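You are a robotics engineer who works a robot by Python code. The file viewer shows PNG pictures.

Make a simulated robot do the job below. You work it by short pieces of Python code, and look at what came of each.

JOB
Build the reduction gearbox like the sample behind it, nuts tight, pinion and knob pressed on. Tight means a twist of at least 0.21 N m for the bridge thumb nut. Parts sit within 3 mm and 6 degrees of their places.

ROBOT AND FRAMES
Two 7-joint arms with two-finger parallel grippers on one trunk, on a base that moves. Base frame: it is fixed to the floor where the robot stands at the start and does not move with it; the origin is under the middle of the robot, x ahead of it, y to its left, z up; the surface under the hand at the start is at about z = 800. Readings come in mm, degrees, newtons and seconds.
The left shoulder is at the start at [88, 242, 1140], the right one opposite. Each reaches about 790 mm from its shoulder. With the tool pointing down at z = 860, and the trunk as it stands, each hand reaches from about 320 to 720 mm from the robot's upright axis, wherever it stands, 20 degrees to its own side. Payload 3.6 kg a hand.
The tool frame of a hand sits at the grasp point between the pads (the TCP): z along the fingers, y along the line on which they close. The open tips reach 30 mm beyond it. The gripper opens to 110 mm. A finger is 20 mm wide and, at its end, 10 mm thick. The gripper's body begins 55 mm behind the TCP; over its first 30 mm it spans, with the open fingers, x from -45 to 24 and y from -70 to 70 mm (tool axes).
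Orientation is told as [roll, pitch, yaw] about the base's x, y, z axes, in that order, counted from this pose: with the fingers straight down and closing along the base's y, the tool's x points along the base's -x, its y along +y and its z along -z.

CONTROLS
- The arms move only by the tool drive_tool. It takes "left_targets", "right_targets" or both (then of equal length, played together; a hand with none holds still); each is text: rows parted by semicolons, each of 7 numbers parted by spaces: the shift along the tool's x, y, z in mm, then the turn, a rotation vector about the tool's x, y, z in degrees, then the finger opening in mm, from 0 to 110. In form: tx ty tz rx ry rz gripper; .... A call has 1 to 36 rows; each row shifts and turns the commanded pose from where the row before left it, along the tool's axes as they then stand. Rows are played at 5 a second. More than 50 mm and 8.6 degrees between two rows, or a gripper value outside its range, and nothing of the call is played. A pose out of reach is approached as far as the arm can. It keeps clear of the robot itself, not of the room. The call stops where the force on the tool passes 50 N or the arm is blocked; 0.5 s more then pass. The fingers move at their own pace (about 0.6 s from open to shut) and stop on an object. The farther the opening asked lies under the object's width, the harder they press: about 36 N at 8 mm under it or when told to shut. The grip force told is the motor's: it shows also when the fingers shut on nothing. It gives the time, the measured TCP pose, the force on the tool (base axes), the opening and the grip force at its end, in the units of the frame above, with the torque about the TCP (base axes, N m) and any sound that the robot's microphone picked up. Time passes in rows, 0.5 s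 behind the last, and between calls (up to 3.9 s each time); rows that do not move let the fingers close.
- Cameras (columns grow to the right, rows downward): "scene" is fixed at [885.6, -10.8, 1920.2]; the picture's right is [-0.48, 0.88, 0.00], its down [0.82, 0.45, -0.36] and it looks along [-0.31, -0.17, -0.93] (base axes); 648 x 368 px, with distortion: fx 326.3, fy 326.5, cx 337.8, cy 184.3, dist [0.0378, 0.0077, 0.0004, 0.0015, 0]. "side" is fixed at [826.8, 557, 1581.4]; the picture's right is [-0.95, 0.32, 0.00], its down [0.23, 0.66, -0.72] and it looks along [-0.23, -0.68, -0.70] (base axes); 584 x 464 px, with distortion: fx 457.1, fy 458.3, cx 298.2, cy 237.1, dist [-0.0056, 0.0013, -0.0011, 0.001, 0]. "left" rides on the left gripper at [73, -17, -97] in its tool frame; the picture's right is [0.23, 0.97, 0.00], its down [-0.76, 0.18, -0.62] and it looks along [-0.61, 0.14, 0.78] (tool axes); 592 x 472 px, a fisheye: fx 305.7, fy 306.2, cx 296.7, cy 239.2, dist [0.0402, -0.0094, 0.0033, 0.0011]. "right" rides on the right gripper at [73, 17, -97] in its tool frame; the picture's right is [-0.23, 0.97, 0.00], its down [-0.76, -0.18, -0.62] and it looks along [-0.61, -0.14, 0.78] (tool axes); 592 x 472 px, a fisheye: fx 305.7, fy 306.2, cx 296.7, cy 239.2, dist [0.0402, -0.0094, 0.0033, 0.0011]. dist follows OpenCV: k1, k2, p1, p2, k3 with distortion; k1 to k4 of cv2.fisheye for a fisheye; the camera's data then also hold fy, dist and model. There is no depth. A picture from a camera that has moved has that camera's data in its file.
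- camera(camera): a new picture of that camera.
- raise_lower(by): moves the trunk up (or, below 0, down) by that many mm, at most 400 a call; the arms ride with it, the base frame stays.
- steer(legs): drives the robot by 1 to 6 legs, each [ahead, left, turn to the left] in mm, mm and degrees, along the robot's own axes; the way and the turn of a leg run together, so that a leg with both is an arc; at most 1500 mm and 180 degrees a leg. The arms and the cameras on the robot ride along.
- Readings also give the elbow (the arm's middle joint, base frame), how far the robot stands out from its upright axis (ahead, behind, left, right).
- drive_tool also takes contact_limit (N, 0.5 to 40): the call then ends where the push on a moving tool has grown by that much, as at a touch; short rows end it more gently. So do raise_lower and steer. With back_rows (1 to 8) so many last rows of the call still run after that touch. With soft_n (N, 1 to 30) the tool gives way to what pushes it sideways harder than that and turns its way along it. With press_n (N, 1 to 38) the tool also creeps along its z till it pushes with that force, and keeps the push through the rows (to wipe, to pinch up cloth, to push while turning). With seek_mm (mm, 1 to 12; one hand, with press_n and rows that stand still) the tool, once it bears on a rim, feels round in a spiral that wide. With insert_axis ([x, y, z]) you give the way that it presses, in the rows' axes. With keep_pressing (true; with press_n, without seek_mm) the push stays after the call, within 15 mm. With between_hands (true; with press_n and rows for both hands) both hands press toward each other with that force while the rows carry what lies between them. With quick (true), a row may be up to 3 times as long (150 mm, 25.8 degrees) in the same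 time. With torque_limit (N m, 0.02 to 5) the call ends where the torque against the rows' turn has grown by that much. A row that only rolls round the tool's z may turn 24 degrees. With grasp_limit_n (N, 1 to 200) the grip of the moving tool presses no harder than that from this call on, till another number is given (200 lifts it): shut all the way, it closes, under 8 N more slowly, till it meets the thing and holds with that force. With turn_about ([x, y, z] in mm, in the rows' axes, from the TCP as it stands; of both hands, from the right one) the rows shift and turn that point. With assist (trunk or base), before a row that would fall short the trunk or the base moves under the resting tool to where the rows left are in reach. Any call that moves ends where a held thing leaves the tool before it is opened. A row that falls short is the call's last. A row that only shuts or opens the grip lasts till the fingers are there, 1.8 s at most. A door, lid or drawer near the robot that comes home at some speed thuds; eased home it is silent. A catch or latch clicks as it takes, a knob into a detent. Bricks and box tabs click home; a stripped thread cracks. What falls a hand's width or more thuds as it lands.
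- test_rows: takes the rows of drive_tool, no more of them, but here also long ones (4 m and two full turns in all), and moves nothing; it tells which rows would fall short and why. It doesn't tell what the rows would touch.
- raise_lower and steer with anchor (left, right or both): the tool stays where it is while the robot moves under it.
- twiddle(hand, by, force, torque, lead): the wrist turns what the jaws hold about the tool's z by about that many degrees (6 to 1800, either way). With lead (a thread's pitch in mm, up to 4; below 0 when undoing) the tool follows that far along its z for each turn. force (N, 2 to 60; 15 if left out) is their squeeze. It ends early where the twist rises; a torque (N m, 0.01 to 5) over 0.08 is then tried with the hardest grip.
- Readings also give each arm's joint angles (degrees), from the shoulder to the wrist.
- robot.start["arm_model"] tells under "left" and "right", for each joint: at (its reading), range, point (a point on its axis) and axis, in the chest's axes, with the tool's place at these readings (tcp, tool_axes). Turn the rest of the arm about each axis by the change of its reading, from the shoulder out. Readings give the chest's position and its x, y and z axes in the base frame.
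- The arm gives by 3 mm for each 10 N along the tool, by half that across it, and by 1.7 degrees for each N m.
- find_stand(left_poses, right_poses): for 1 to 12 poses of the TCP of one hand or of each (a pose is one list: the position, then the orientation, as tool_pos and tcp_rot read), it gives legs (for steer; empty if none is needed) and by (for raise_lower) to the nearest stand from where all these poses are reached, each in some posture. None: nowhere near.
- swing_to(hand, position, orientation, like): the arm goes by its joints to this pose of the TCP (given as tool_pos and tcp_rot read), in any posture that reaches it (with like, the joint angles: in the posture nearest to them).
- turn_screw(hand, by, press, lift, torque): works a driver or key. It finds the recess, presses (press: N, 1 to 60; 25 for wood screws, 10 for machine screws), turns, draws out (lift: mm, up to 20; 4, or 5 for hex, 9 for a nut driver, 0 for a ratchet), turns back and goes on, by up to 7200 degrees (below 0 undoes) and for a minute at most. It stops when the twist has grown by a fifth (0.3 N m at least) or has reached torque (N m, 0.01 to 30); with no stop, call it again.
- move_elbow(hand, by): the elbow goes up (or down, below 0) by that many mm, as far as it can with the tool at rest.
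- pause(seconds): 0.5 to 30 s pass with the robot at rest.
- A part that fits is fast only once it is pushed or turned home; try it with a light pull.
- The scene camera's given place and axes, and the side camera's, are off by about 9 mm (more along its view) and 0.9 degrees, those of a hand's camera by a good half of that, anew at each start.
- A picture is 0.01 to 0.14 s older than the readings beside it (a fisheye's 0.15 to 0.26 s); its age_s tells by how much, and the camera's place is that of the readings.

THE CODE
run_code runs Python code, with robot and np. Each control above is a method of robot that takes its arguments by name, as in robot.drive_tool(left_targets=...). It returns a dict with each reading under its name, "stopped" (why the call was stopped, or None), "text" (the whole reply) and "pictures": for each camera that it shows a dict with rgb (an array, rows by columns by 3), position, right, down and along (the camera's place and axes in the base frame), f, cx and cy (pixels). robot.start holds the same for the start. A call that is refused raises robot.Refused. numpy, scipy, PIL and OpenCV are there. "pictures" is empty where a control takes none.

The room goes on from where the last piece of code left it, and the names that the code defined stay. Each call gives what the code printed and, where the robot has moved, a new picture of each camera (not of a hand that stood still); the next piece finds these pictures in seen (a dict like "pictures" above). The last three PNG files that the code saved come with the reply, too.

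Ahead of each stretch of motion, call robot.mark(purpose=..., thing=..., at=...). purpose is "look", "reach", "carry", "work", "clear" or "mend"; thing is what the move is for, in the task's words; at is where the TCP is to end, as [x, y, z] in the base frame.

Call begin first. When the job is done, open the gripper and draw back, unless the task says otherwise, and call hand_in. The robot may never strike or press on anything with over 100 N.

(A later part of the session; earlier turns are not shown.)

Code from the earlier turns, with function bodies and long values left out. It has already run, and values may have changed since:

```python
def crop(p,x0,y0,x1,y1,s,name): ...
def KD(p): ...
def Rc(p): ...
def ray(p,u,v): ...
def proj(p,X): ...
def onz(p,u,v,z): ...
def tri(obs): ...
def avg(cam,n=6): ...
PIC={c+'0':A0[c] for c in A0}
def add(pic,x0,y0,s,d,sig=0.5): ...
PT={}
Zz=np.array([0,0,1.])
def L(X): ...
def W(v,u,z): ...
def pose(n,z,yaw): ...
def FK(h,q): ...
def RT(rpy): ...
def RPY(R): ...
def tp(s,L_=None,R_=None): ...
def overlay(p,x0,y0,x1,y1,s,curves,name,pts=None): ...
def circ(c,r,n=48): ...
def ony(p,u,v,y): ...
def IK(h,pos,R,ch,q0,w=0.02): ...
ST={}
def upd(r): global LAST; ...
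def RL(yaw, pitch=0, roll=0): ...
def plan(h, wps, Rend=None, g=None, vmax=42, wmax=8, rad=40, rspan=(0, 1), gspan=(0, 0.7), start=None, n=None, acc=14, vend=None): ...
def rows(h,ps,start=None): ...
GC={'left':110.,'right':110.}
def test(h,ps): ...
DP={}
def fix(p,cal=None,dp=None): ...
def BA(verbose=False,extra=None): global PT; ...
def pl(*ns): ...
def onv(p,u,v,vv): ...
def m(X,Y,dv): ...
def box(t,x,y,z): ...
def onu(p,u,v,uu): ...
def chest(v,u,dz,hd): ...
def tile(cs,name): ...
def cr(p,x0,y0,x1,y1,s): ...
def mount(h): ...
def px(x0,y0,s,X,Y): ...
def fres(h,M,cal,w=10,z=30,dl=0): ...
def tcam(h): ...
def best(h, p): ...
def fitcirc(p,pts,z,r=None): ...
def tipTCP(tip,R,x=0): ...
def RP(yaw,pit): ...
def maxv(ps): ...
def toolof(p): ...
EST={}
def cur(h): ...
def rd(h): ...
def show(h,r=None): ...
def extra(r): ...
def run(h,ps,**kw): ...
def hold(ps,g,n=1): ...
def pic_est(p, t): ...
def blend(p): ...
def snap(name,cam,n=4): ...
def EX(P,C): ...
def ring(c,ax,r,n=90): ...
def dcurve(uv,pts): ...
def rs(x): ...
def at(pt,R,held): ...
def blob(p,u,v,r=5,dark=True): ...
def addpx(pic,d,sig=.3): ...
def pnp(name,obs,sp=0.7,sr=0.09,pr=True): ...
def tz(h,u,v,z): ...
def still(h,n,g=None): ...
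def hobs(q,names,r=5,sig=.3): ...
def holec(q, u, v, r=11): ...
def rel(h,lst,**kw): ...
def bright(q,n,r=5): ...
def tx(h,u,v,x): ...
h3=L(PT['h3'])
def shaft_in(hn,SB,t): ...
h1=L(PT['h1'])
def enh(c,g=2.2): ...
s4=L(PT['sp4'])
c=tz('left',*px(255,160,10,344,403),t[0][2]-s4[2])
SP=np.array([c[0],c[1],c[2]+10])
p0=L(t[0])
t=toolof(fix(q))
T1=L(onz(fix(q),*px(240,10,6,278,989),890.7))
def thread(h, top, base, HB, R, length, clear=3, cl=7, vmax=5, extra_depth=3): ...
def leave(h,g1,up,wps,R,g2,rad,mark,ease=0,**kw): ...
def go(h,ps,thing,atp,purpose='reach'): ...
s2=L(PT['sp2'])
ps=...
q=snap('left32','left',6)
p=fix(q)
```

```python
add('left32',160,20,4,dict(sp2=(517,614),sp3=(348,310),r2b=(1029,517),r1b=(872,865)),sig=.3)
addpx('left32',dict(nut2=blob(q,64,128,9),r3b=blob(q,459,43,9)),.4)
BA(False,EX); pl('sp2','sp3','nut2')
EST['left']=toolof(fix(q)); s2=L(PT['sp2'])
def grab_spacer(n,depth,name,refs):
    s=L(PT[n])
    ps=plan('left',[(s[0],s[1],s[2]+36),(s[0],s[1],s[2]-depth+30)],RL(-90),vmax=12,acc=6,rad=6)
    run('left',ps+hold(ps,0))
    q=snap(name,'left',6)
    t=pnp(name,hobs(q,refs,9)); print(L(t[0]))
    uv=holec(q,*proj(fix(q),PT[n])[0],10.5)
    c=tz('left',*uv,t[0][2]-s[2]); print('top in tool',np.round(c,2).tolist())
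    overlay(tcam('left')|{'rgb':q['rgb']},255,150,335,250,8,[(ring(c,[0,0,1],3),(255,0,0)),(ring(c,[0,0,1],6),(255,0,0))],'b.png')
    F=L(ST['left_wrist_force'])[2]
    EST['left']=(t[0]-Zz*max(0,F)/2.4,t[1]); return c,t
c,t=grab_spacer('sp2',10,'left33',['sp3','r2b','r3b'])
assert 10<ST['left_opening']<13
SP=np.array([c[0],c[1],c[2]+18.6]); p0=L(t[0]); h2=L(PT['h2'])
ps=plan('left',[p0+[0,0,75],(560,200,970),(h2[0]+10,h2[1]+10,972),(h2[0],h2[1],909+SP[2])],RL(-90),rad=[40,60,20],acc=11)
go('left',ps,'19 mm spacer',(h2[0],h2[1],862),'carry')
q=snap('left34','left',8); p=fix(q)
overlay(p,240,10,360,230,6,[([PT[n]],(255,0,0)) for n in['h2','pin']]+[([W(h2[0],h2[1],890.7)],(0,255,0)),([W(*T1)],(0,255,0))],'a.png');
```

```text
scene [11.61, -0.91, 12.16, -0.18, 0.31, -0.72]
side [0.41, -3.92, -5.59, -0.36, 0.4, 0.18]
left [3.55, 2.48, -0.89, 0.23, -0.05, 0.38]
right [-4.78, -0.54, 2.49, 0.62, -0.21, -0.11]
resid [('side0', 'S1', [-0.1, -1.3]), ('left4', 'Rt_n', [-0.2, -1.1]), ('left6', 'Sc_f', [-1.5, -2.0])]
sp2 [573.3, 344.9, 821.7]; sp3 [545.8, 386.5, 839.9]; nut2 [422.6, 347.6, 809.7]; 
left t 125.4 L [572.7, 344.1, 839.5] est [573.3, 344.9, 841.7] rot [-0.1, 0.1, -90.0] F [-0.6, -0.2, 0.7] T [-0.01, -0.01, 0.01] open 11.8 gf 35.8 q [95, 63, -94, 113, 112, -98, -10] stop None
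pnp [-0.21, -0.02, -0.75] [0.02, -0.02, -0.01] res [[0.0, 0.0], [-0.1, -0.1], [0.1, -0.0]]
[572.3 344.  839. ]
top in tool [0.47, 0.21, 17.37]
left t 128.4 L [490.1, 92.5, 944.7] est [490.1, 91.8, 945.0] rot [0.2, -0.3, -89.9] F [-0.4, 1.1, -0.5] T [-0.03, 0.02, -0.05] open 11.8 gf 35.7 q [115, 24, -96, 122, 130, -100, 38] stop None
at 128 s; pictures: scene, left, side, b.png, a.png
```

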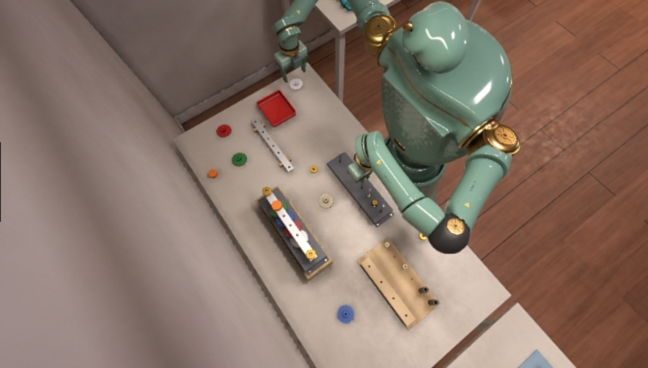

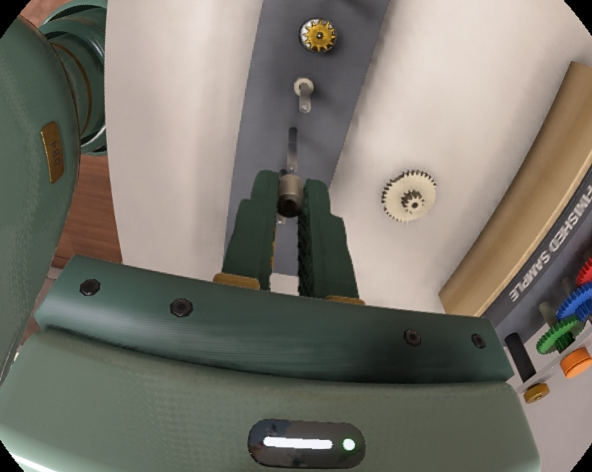

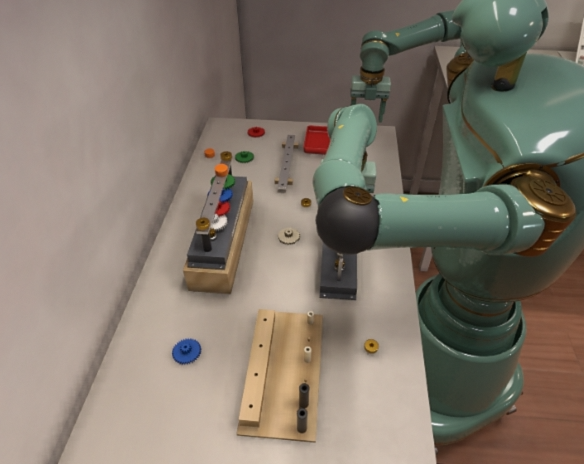

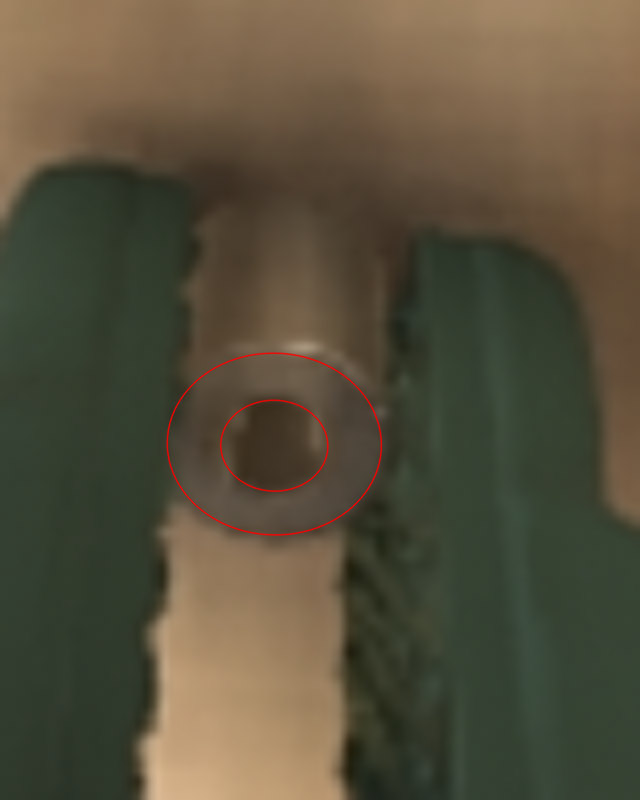

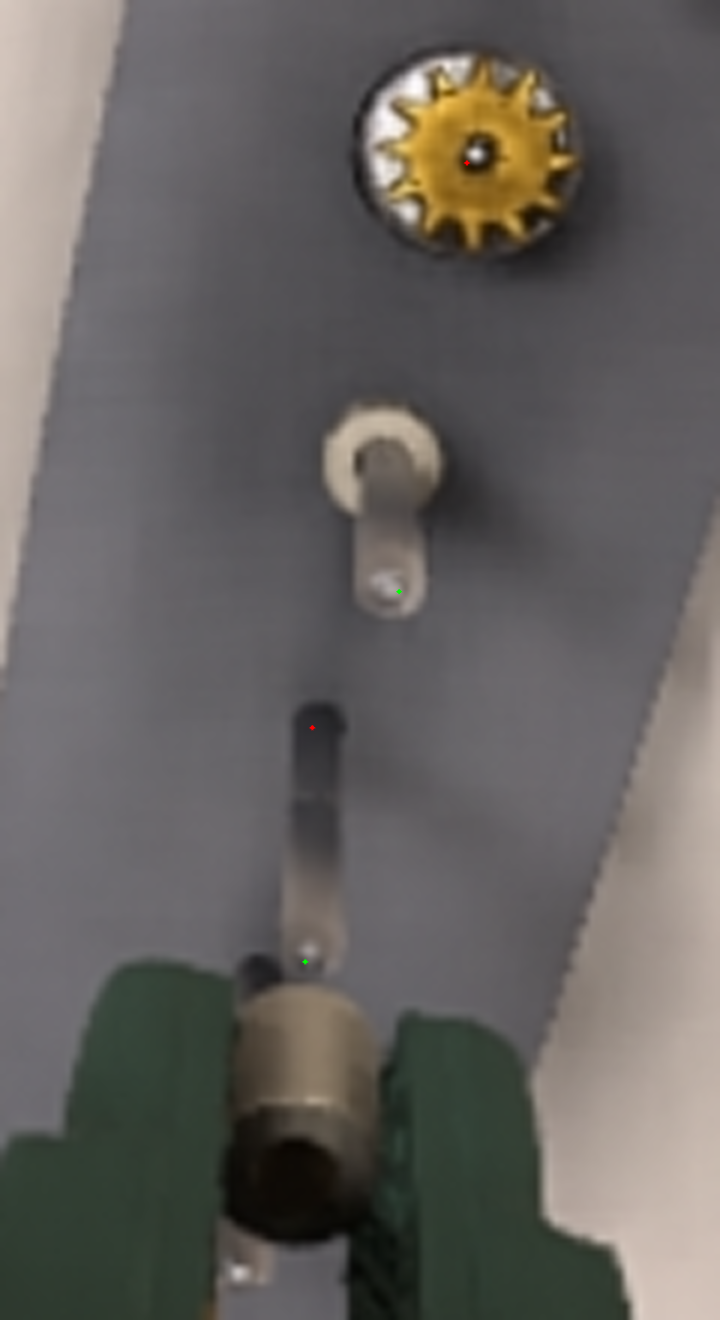

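```python
obs=[('pin',px(240,10,6,477,155),.35),('h2',px(240,10,6,319,727),.35),('cream',blob(q,414,204.5,3),.5)]
t=pnp('left34',obs); EST['left']=t; print(L(t[0]))
T2=L(onz(fix(q),*px(240,10,6,310,958),890.7)); print('shaft top',T2)
f=thread('left',T2,L(PT['h2']),SP,RL(-90),19)
if f[2]<826:
    s1=L(PT['sp1'])
    ps=leave('left',22,95,[(540,230,950),(s1[0],s1[1],930),(s1[0],s1[1],880)],RL(-90),22,[20,60,30],['19 mm spacer'],ease=1.5)
    go('left',ps,'28 mm spacer',(s1[0],s1[1],847))
    q=snap('left35','left',6); p=fix(q)
    overlay(p,160,20,460,260,4,[([PT[n]],(255,0,0)) for n in['r1b','r2b','sp3','sp1']],'a.png');
```

```text
pnp [-0.69, -0.63, -0.38] [-0.02, -0.0, -0.04] res [[-0.3, 0.5], [-0.0, -0.5], [0.5, 0.0]]
[488.8  91.1 944.9]
shaft top [489.8  91.8 890.7]
left t 132.5 L [491.1, 89.6, 858.4] est [489.9, 91.4, 856.2] rot [0.2, 0.2, -89.9] F [-0.9, 1.2, 5.5] T [0.02, 0.11, 0.01] open 11.8 gf 35.6 q [104, 23, -101, 121, 114, -96, 38] stop None
foot [491.5  90.2 822.4]
left t 135.7 L [547.5, 297.9, 882.0] est [545.9, 298.6, 880.0] rot [0.0, 0.1, -89.9] F [0.2, -0.0, 0.2] T [0.01, -0.01, 0.01] open 21.6 gf 0.1 q [102, 60, -95, 122, 118, -103, 3] stop None
at 136 s; pictures: scene, left, side, a.png
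```

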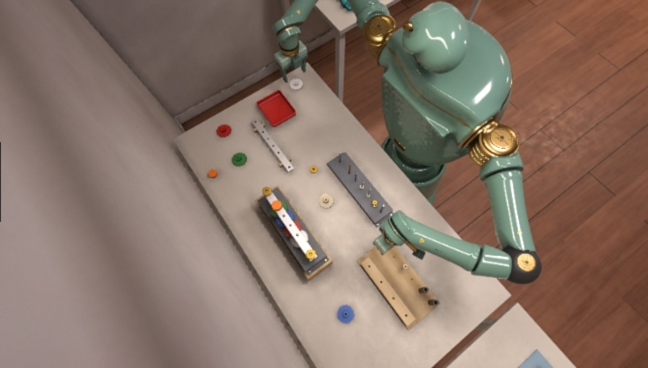

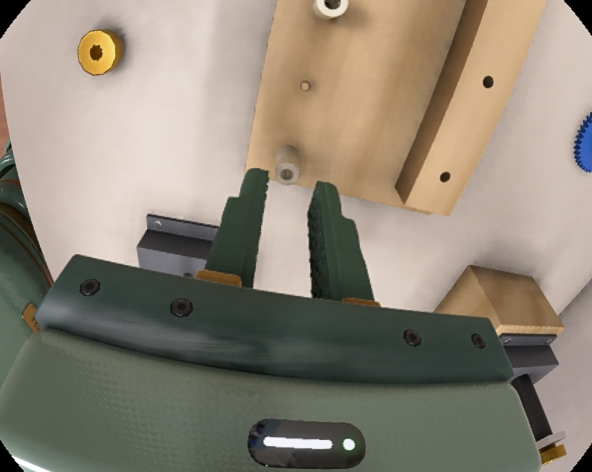

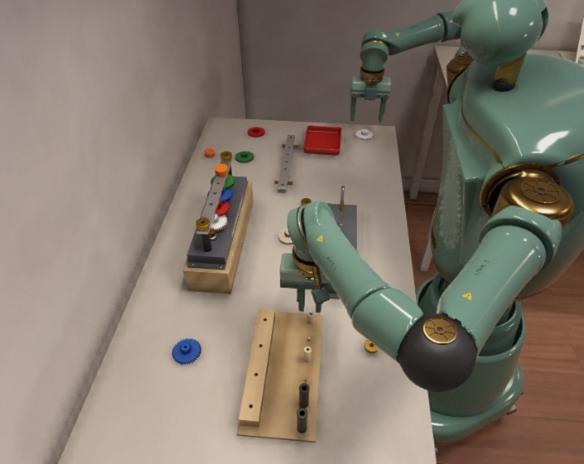

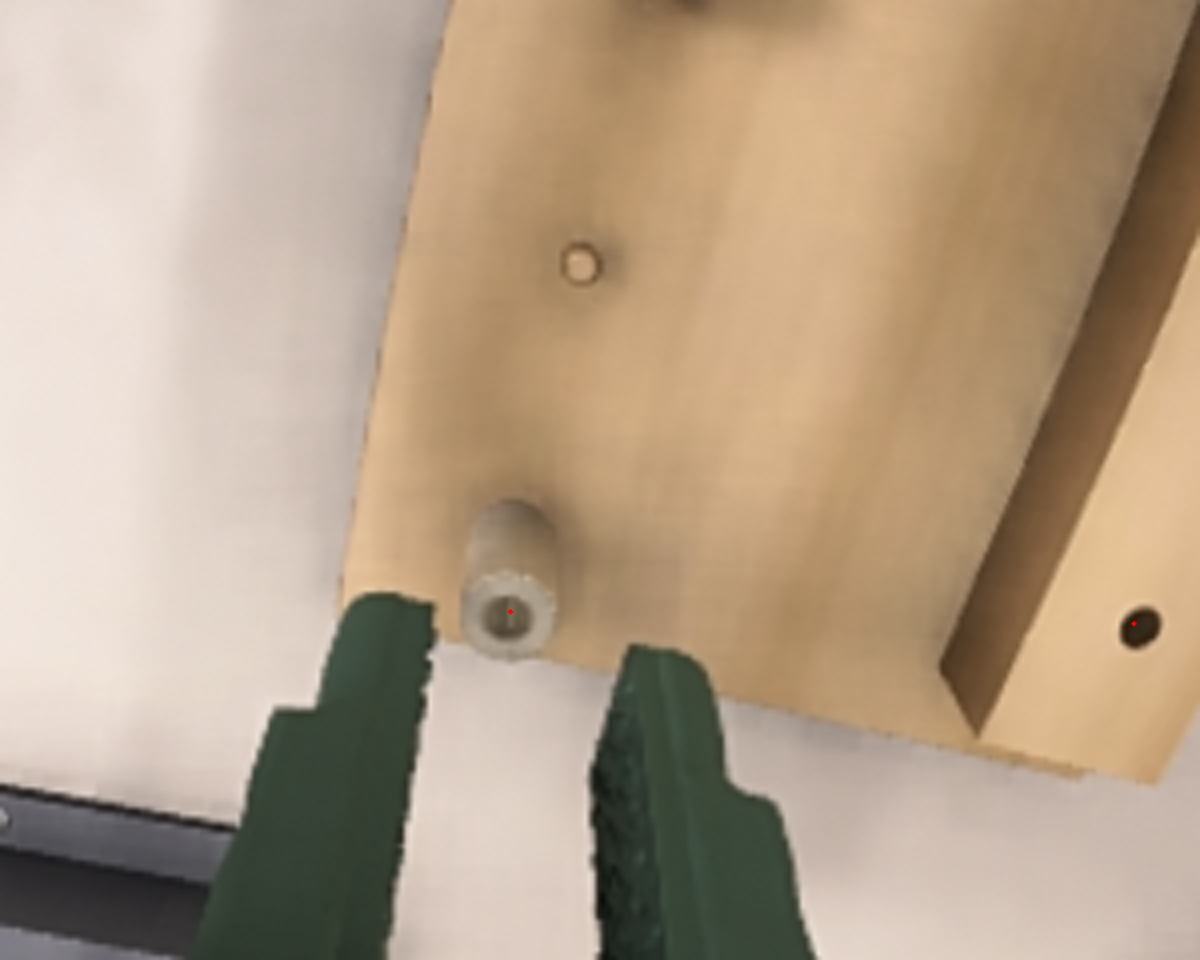

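```python
add('left35',160,20,4,dict(sp1=(509,618),r1b=(1140,627)),sig=.3)
addpx('left35',dict(nut2=blob(q,96,52,10),r2b=blob(q,488,82,9)),.4)
crop(q,65,20,135,85,12,'c.png')
BA(False,EX); pl('sp1','nut2')
EST['left']=toolof(fix(q))
c,t=grab_spacer('sp1',18,'left36',['r1b','r2b','nut2'])
assert 10<ST['left_opening']<13
SP=np.array([c[0],c[1],c[2]+27.8]); p0=L(t[0]); h3=L(PT['h3'])
ps=plan('left',[p0+[0,0,75],(560,170,972),(h3[0]+10,h3[1]+8,975),(h3[0],h3[1],909+SP[2])],RL(-90),rad=[40,60,20],acc=11)
go('left',ps,'28 mm spacer',(h3[0],h3[1],863),'carry')
q=snap('left37','left',8); p=fix(q)
overlay(p,240,10,360,230,6,[([PT[n]],(255,0,0)) for n in['h3','pin']]+[([W(h3[0],h3[1],890.7)],(0,255,0)),([W(*T1)],(0,255,0)),([W(*T2)],(0,255,0))],'a.png');
```

```text
scene [11.49, -0.81, 12.18, -0.17, 0.32, -0.73]
side [0.2, -4.09, -5.49, -0.36, 0.41, 0.17]
left [3.59, 2.42, -0.89, 0.21, -0.06, 0.37]
right [-4.8, -0.55, 2.48, 0.62, -0.21, -0.11]
resid [('side0', 'S1', [-0.1, -1.2]), ('left4', 'Rt_n', [-0.2, -1.1]), ('left6', 'Sc_f', [-1.6, -2.0])]
sp1 [545.8, 298.5, 831.0]; nut2 [422.5, 347.4, 809.9]; 
left t 137.5 L [546.0, 298.6, 844.7] est [545.8, 298.5, 843.0] rot [-0.1, 0.1, -89.9] F [0.2, 1.5, -0.6] T [0.02, 0.01, 0.0] open 11.8 gf 36.0 q [97, 60, -96, 121, 111, -98, 1] stop None
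pnp [-0.0, 0.05, -0.82] [0.0, 0.01, 0.03] res [[-0.1, 0.1], [0.1, -0.1], [0.1, -0.0]]
[545.5 298.9 843.9]
Traceback (most recent call last):
  File "code79", line 7, in <module>
    c,t=grab_spacer('sp1',18,'left36',['r1b','r2b','nut2'])
        ~~~~~~~~~~~^^^^^^^^^^^^^^^^^^^^^^^^^^^^^^^^^^^^^^^^
  File "code77", line 12, in grab_spacer
    uv=holec(q,*proj(fix(q),PT[n])[0],10.5)
  File "code50", line 17, in holec
    (u,v),ax,an=cv2.fitEllipse(np.array(P,np.float32))
                ~~~~~~~~~~~~~~^^^^^^^^^^^^^^^^^^^^^^^^
cv2.error: OpenCV(4.12.0) /io/opencv/modules/imgproc/src/shapedescr.cpp:361: error: (-201:Incorrect size of input array) There should be at least 5 points to fit the ellipse in function 'fitEllipseNoDirect'
at 138 s; pictures: scene, left, side, c.png
```

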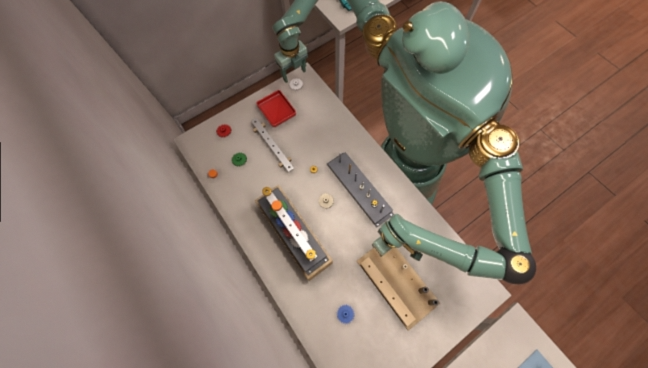

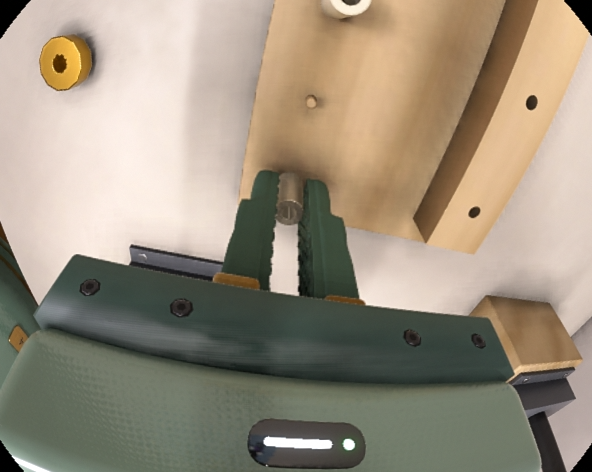

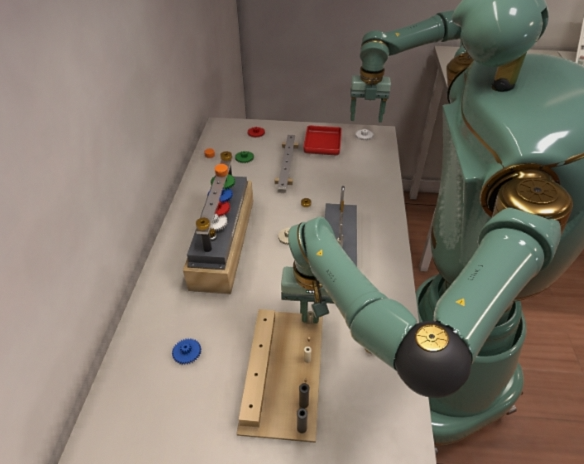

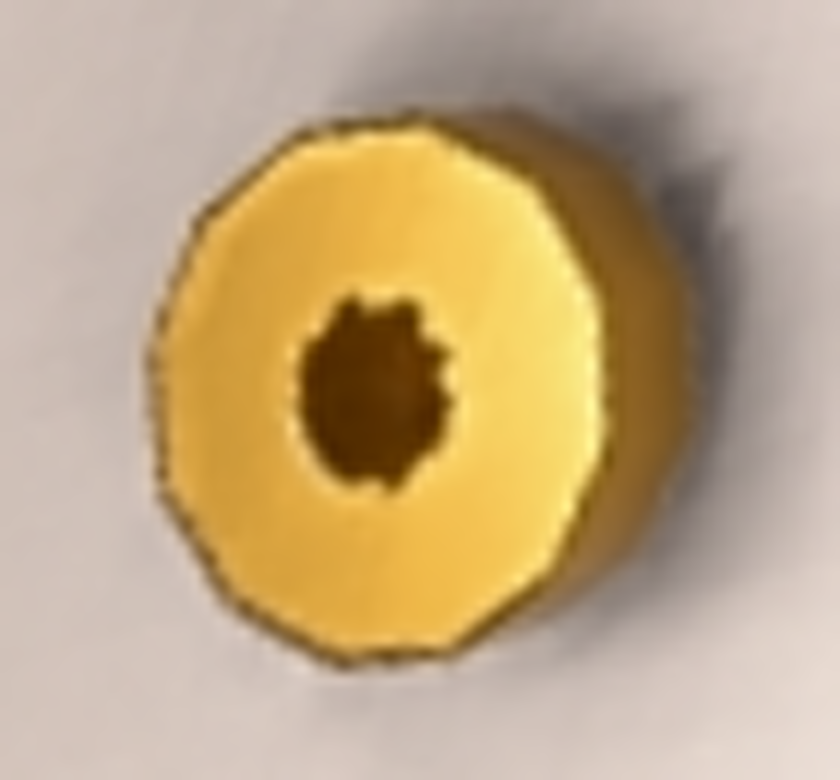

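```python
q=PIC['left36']; t=toolof(fix(q)); EST['left']=t
c=t[1].T@(PT['sp1']-t[0]); c[1]=0.2; print(np.round(c,2).tolist())
overlay(tcam('left')|{'rgb':enh(q['rgb'],1.6)},255,150,335,250,8,[(ring(c,[0,0,1],3),(255,0,0)),(ring(c,[0,0,1],6.2),(255,0,0))],'b.png')
SP=np.array([c[0],c[1],c[2]+27.8]); p0=L(t[0]); h3=L(PT['h3'])
ps=plan('left',[p0+[0,0,75],(560,170,972),(h3[0]+10,h3[1]+8,975),(h3[0],h3[1],909+SP[2])],RL(-90),rad=[40,60,20],acc=11)
go('left',ps,'28 mm spacer',(h3[0],h3[1],863),'carry')
q=snap('left37','left',8); p=fix(q)
overlay(p,240,10,360,230,6,[([PT[n]],(255,0,0)) for n in['h3','pin']]+[([W(h3[0],h3[1],890.7)],(0,255,0)),([W(*T1)],(0,255,0)),([W(*T2)],(0,255,0))],'a.png');
```

```text
[-0.36, 0.2, 12.9]
left t 140.3 L [490.2, 55.2, 949.6] est [489.9, 55.8, 949.7] rot [-0.1, 0.1, -89.9] F [-0.3, -0.5, -0.1] T [-0.02, -0.01, 0.05] open 11.8 gf 35.6 q [117, 17, -96, 117, 131, -99, 39] stop None
at 140 s; pictures: scene, left, side, b.png, a.png
```

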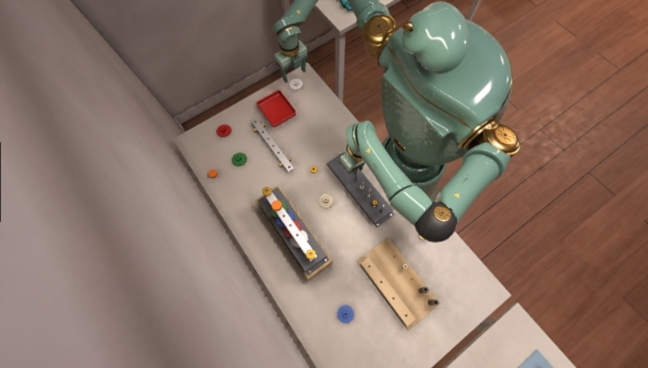

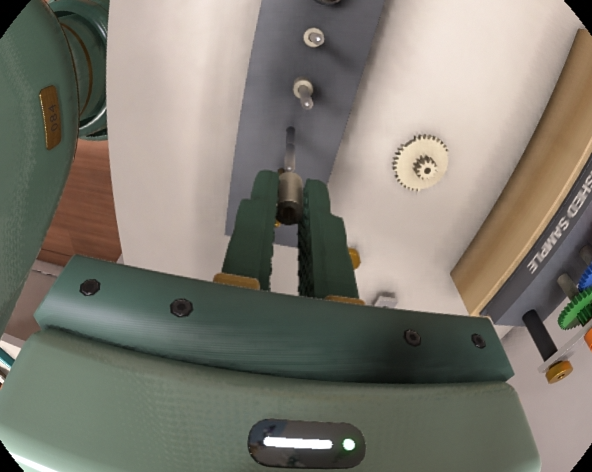

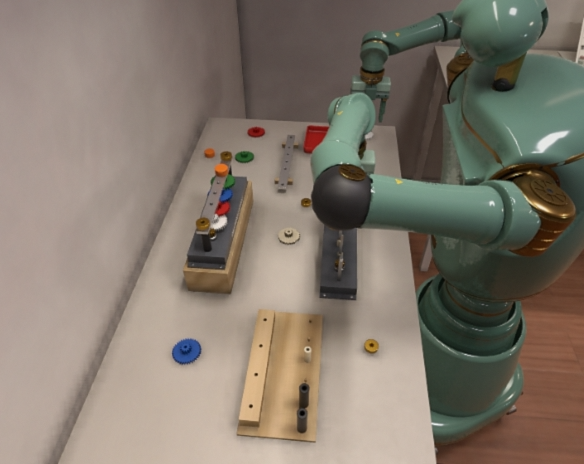

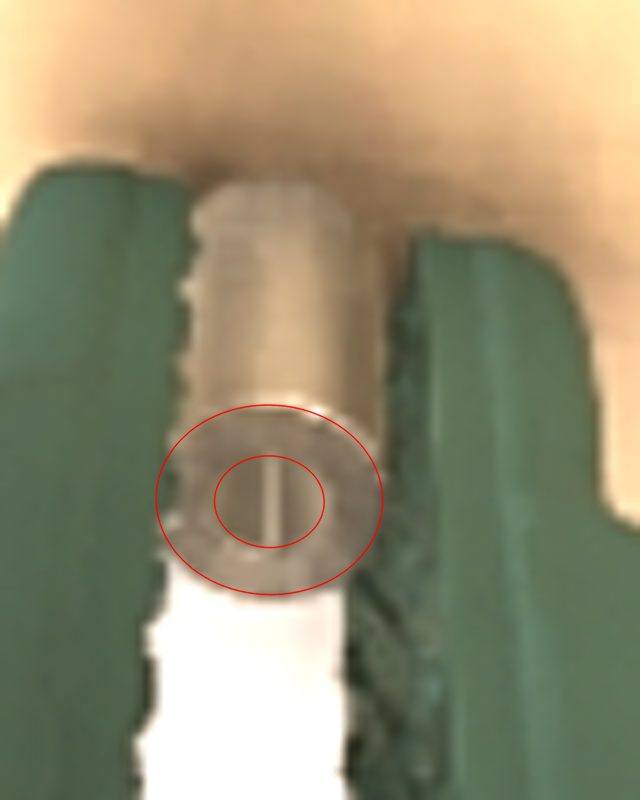

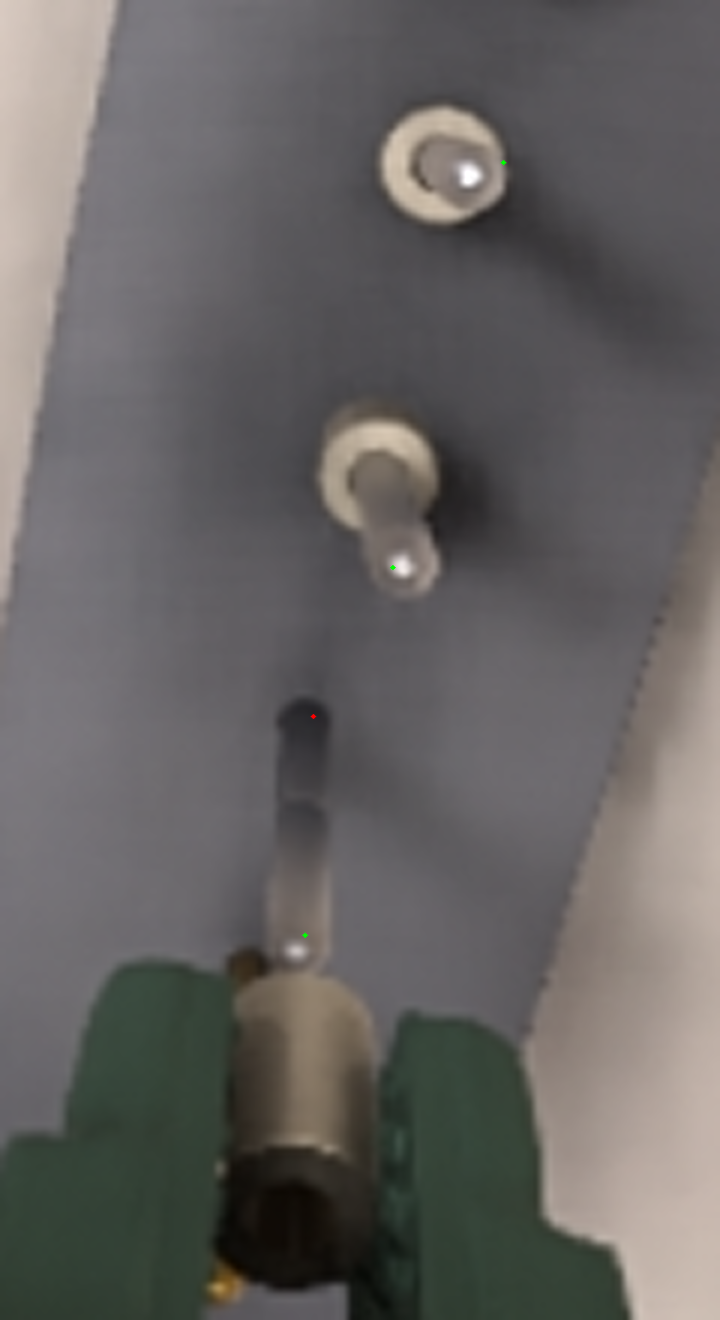

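```python
obs=[(PT['h1']+10*Zz,px(240,10,6,443,165),.7),(PT['h2']+19*Zz,px(240,10,6,379,474),.7),('h3',px(240,10,6,304,722),.35),('cream',blob(q,427,171,3),.5),('cBn',(225,235.3),1)]
t=pnp('left37',obs); EST['left']=t; print(L(t[0]))
T3=L(onz(fix(q),*px(240,10,6,296,951),890.7)); print('shaft top',T3,L(onz(fix(q),*px(240,10,6,401,565),890.7)),L(onz(fix(q),*px(240,10,6,467,174),890.7)))
f=thread('left',T3,L(PT['h3']),SP,RL(-90),28)
if f[2]<826:
    s3=L(PT['sp3'])
    ps=leave('left',22,95,[(545,230,955),(s3[0],s3[1],935),(s3[0],s3[1],888)],RL(-90),22,[20,60,30],['28 mm spacer'],ease=1.5)
    go('left',ps,'37 mm spacer',(s3[0],s3[1],848))
    q=snap('left38','left',6); p=fix(q)
    overlay(p,160,20,460,260,4,[([PT[n]],(255,0,0)) for n in['r3b','r2b','sp3','po1']],'a.png');
```

```text
pnp [0.68, 0.95, 0.32] [0.04, 0.05, 0.02] res [[1.1, -0.9], [-0.9, 0.4], [0.0, 0.1], [0.3, -0.1], [-0.4, -0.2]]
[490.6  55.9 950.3]
shaft top [490.3  55.  890.7] [491.3  93.2 890.7] [488.6 126.9 890.7]
left t 145.2 L [491.5, 55.7, 863.3] est [491.5, 55.7, 863.3] rot [0.2, -0.1, -90.1] F [-1.1, 0.4, 0.9] T [0.06, 0.03, 0.0] open 11.8 gf 36.0 q [106, 16, -102, 117, 115, -94, 39] stop stopped in row 20 (left hand): the force on the tool changed by as much as was asked; the commanded pose now lies on the row's line, as far along as the tool got
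  >> ["stopped in row 20 (left hand): the force on the tool changed by as much as was asked; the commanded pose now lies on the row's line, as far along as the tool got"]
foot [491.8  55.3 822.6]
left t 148.5 L [545.9, 386.9, 887.1] est [545.8, 386.4, 888.0] rot [0.1, 0.0, -90.1] F [-0.1, -0.0, 0.4] T [0.03, 0.01, 0.0] open 21.9 gf 0.0 q [104, 73, -96, 118, 120, -102, -13] stop None
at 149 s; pictures: scene, left, side, a.png
```

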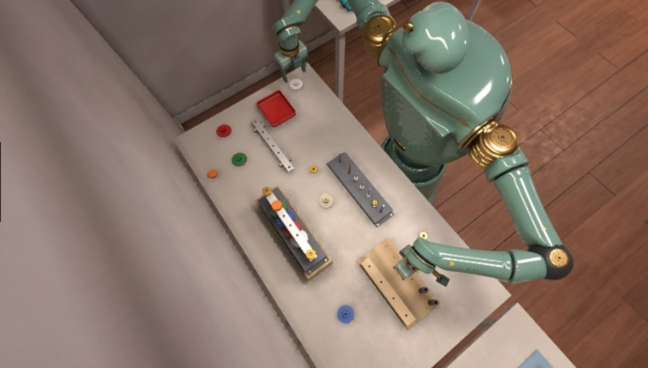

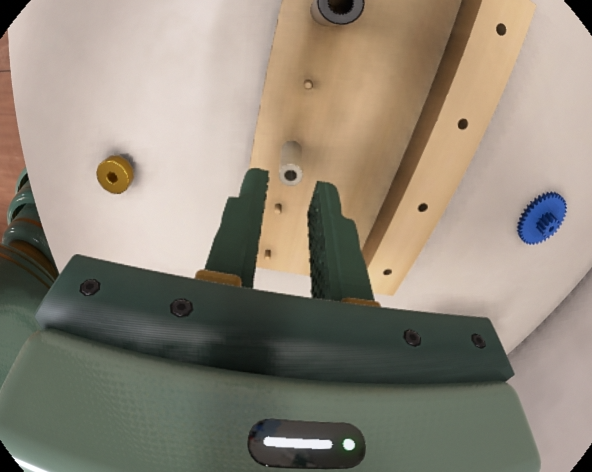

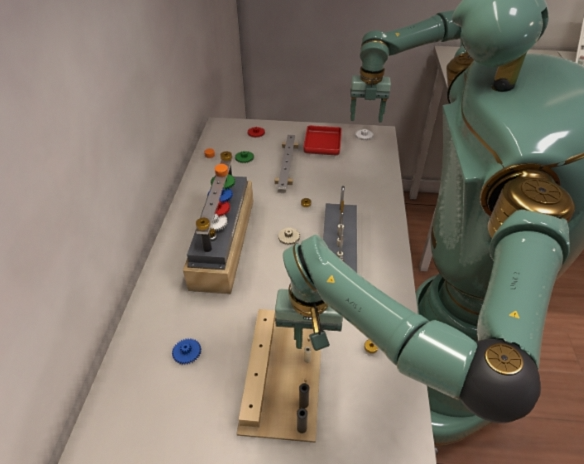

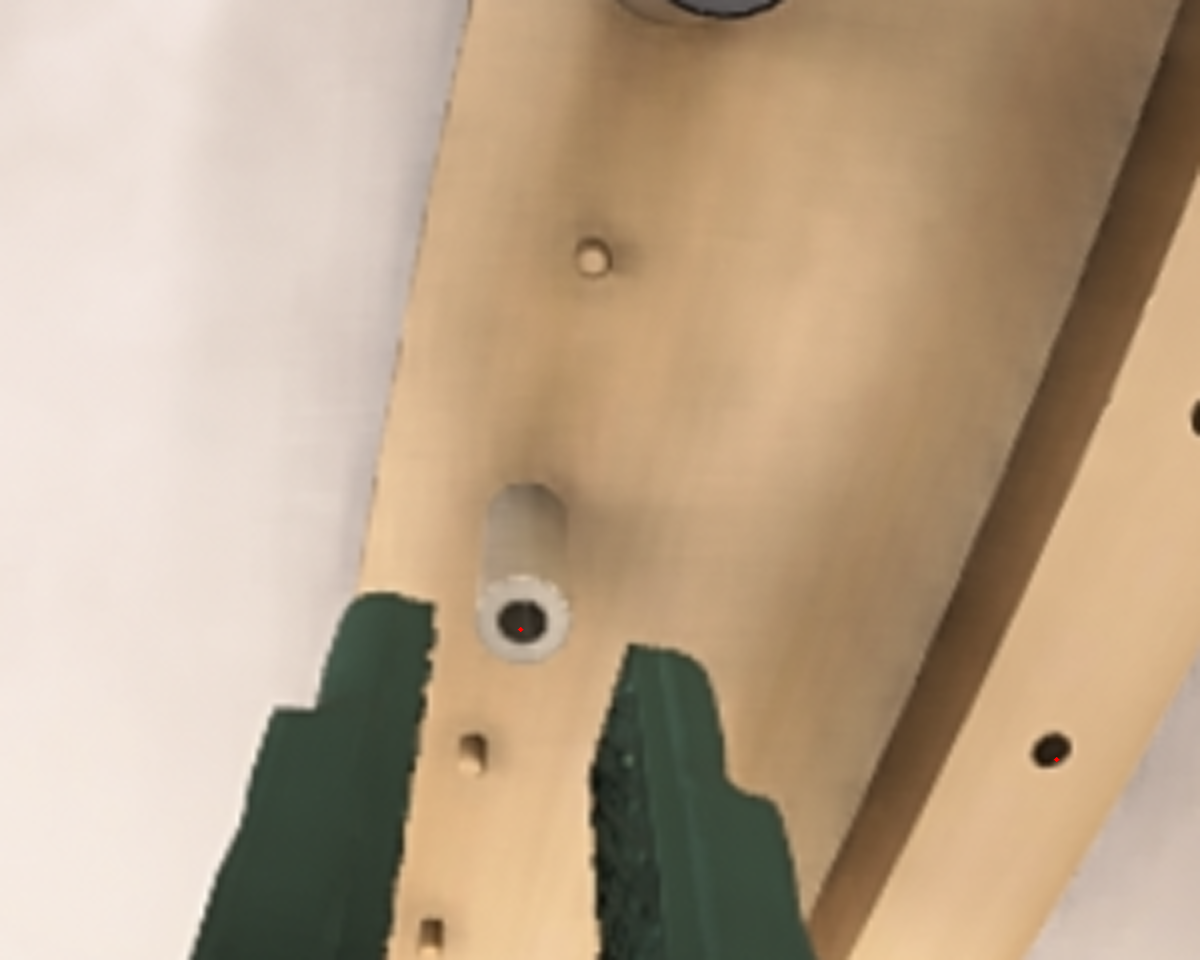

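```python
obs=[('sp3',px(160,20,4,522,621),.3)]+hobs(q,['r1b','r2b','r3b','r4b'],8)+[('nut2',blob(q,112.5,177.5,8),.4)]
EST['left']=pnp('left38',obs)
def grab2(n,depth,name,refs,r=6.2):
    s=L(PT[n])
    ps=plan('left',[(s[0],s[1],s[2]+36),(s[0],s[1],s[2]-depth+30)],RL(-90),vmax=13,acc=6,rad=6)
    run('left',ps+hold(ps,0))
    q=snap(name,'left',6)
    t=pnp(name,hobs(q,refs,9)); print(L(t[0]))
    c=t[1].T@(PT[n]-t[0]); print('top in tool',np.round(c,2).tolist()); c[1]=0.2
    overlay(tcam('left')|{'rgb':enh(q['rgb'],1.6)},250,150,340,280,7,[(ring(c,[0,0,1],r/2),(255,0,0)),(ring(c,[0,0,1],r),(255,0,0))],'b.png')
    F=L(ST['left_wrist_force'])[2]
    EST['left']=(t[0]-Zz*max(0,F)/2.4,t[1]); return c,t
c,t=grab2('sp3',24,'left39',['r2b','r3b','r4b','nut2'])
assert 10<ST['left_opening']<13
SP=np.array([c[0],c[1],c[2]+36.8]); p0=L(t[0]); h4=L(PT['h4'])
ps=plan('left',[p0+[0,0,75],(560,140,980),(h4[0]+10,h4[1]+8,985),(h4[0],h4[1],917+SP[2])],RL(-90),rad=[40,60,20],acc=11)
go('left',ps,'37 mm spacer',(h4[0],h4[1],866),'carry')
q=snap('left40','left',8); p=fix(q)
overlay(p,240,10,360,230,6,[([PT[n]],(255,0,0)) for n in['h4']]+[([W(h4[0],h4[1],898.5)],(0,255,0))],'a.png');
```

```text
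pnp [-0.23, 0.26, 3.06] [-0.01, 0.01, 0.01] res [[-0.1, -0.1], [0.2, 0.0], [-0.1, 0.1], [-0.0, -0.0], [0.2, -0.0], [-0.1, 0.1]]
left t 150.5 L [545.1, 385.4, 844.1] est [545.8, 386.4, 846.1] rot [0.2, 0.0, -90.1] F [-0.0, -0.7, 0.8] T [-0.03, -0.03, 0.02] open 12.0 gf 36.3 q [98, 72, -97, 117, 112, -95, -16] stop None
pnp [0.29, 0.14, -0.55] [0.05, 0.03, -0.05] res [[-0.1, -0.1], [-0.2, -0.1], [0.2, 0.0], [0.1, 0.1]]
[545.  386.1 843.8]
top in tool [0.32, 0.77, 3.73]
left t 153.9 L [491.1, 21.0, 957.6] est [489.9, 19.8, 957.5] rot [-0.2, -0.4, -89.9] F [0.5, 0.3, 0.9] T [0.04, 0.02, -0.01] open 12.1 gf 36.2 q [120, 10, -97, 112, 133, -96, 38] stop None
at 154 s; pictures: scene, left, side, b.png, a.png
```

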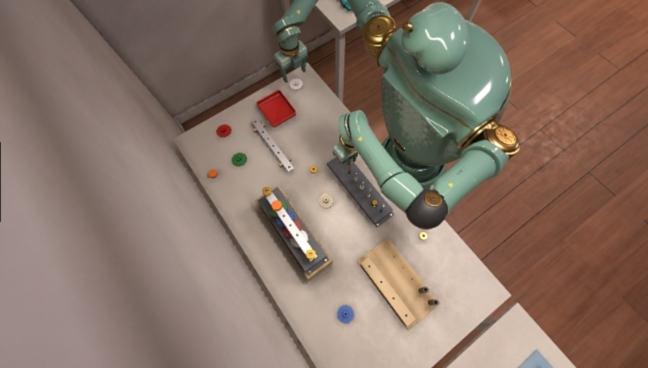

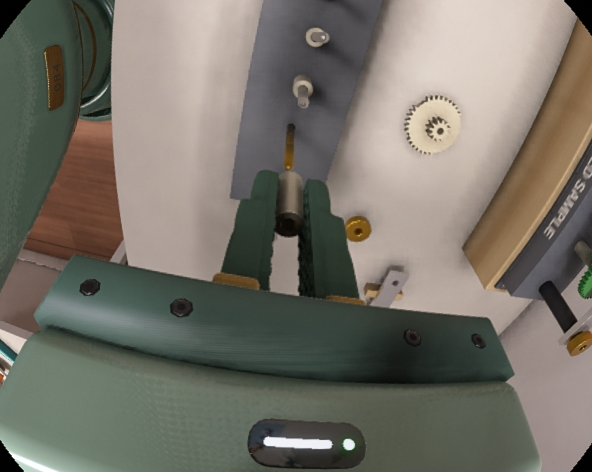

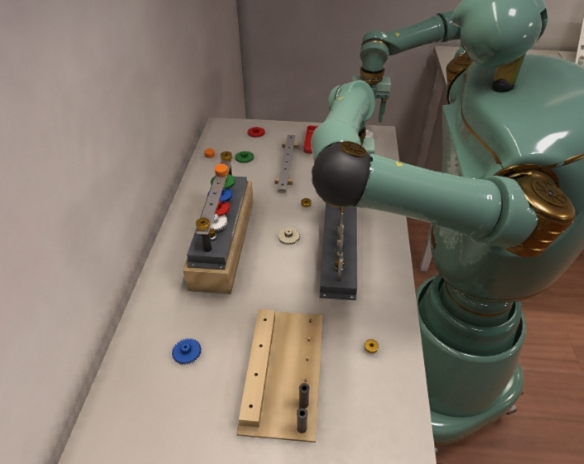

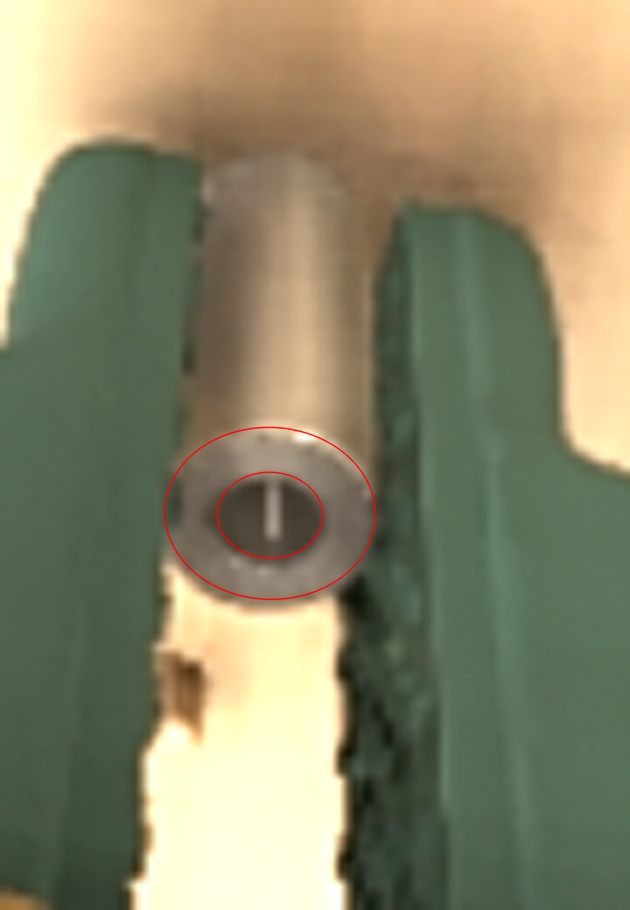

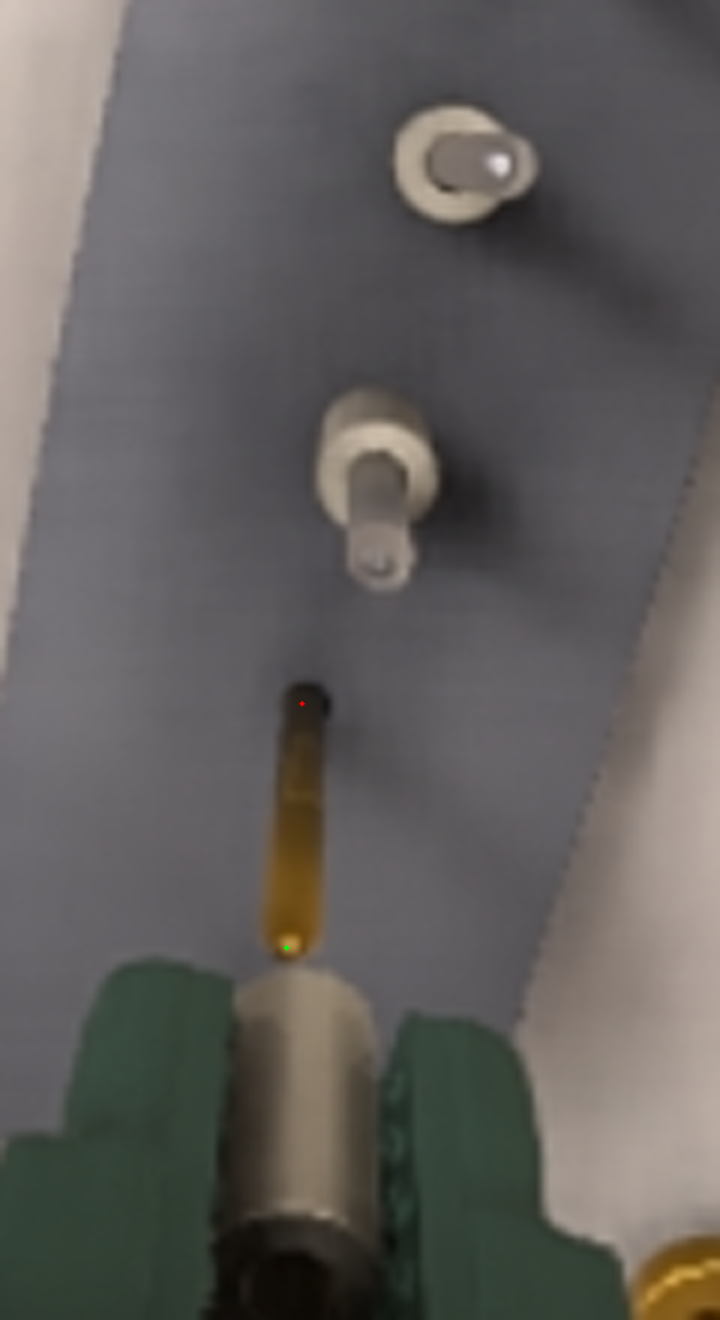

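```python
obs=[(PT['h2']+19*Zz,px(240,10,6,455,165),.9),(PT['h3']+28*Zz,px(240,10,6,378,475),.9),('h4',px(240,10,6,306,705),.35),('cream',blob(q,440,131,3),.4),('nut1',blob(q,358,231,4),.4),('cBn',(230.7,198),1),('bA',blob(q,396,283,4),.5)]
t=pnp('left40',obs); EST['left']=t; print(L(t[0]))
T4=L(onz(fix(q),*px(240,10,6,289,944),898.3)); print('shaft top',T4)
SP[0]=0.1
f=thread('left',T4,L(PT['h4']),SP,RL(-90),37)
if f[2]<826:
    s=L(PT['po1'])
    ps=leave('left',22,100,[(545,230,960),(s[0],s[1],950),(s[0],s[1],910)],RL(-90),28,[18,60,30],['37 mm spacer'],ease=1)
    go('left',ps,'black post',(s[0],s[1],862))
    q=snap('left41','left',6); p=fix(q)
    overlay(p,160,20,460,260,4,[([PT[n]],(255,0,0)) for n in['r3b','r2b','r4b','po2','po1']],'a.png');
```

```text
pnp [-0.68, 0.39, 1.13] [-0.02, 0.04, -0.04] res [[-0.9, -0.7], [-0.9, 0.9], [-0.1, -0.2], [0.2, 0.0], [0.0, 0.3], [-0.9, -0.1], [0.9, -0.0]]
[490.7  21.1 958.7]
shaft top [489.7  19.9 898.3]
left t 159.0 L [489.0, 19.6, 863.9] est [489.0, 19.6, 863.9] rot [0.3, 0.2, -90.1] F [1.8, -0.5, 2.2] T [-0.05, -0.08, 0.02] open 12.1 gf 36.2 q [108, 9, -103, 112, 117, -92, 39] stop stopped in row 22 (left hand): the force on the tool changed by as much as was asked; the commanded pose now lies on the row's line, as far along as the tool got
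  >> ["stopped in row 22 (left hand): the force on the tool changed by as much as was asked; the commanded pose now lies on the row's line, as far along as the tool got"]
foot [489.4  19.8 823.4]
left t 163.0 L [547.6, 476.2, 910.5] est [546.4, 474.6, 910.0] rot [-0.3, 0.1, -90.2] F [-0.8, -0.7, 0.3] T [0.02, 0.01, -0.03] open 27.9 gf 0.0 q [108, 81, -96, 109, 125, -108, -28] stop None
at 163 s; pictures: scene, left, side, a.png
```

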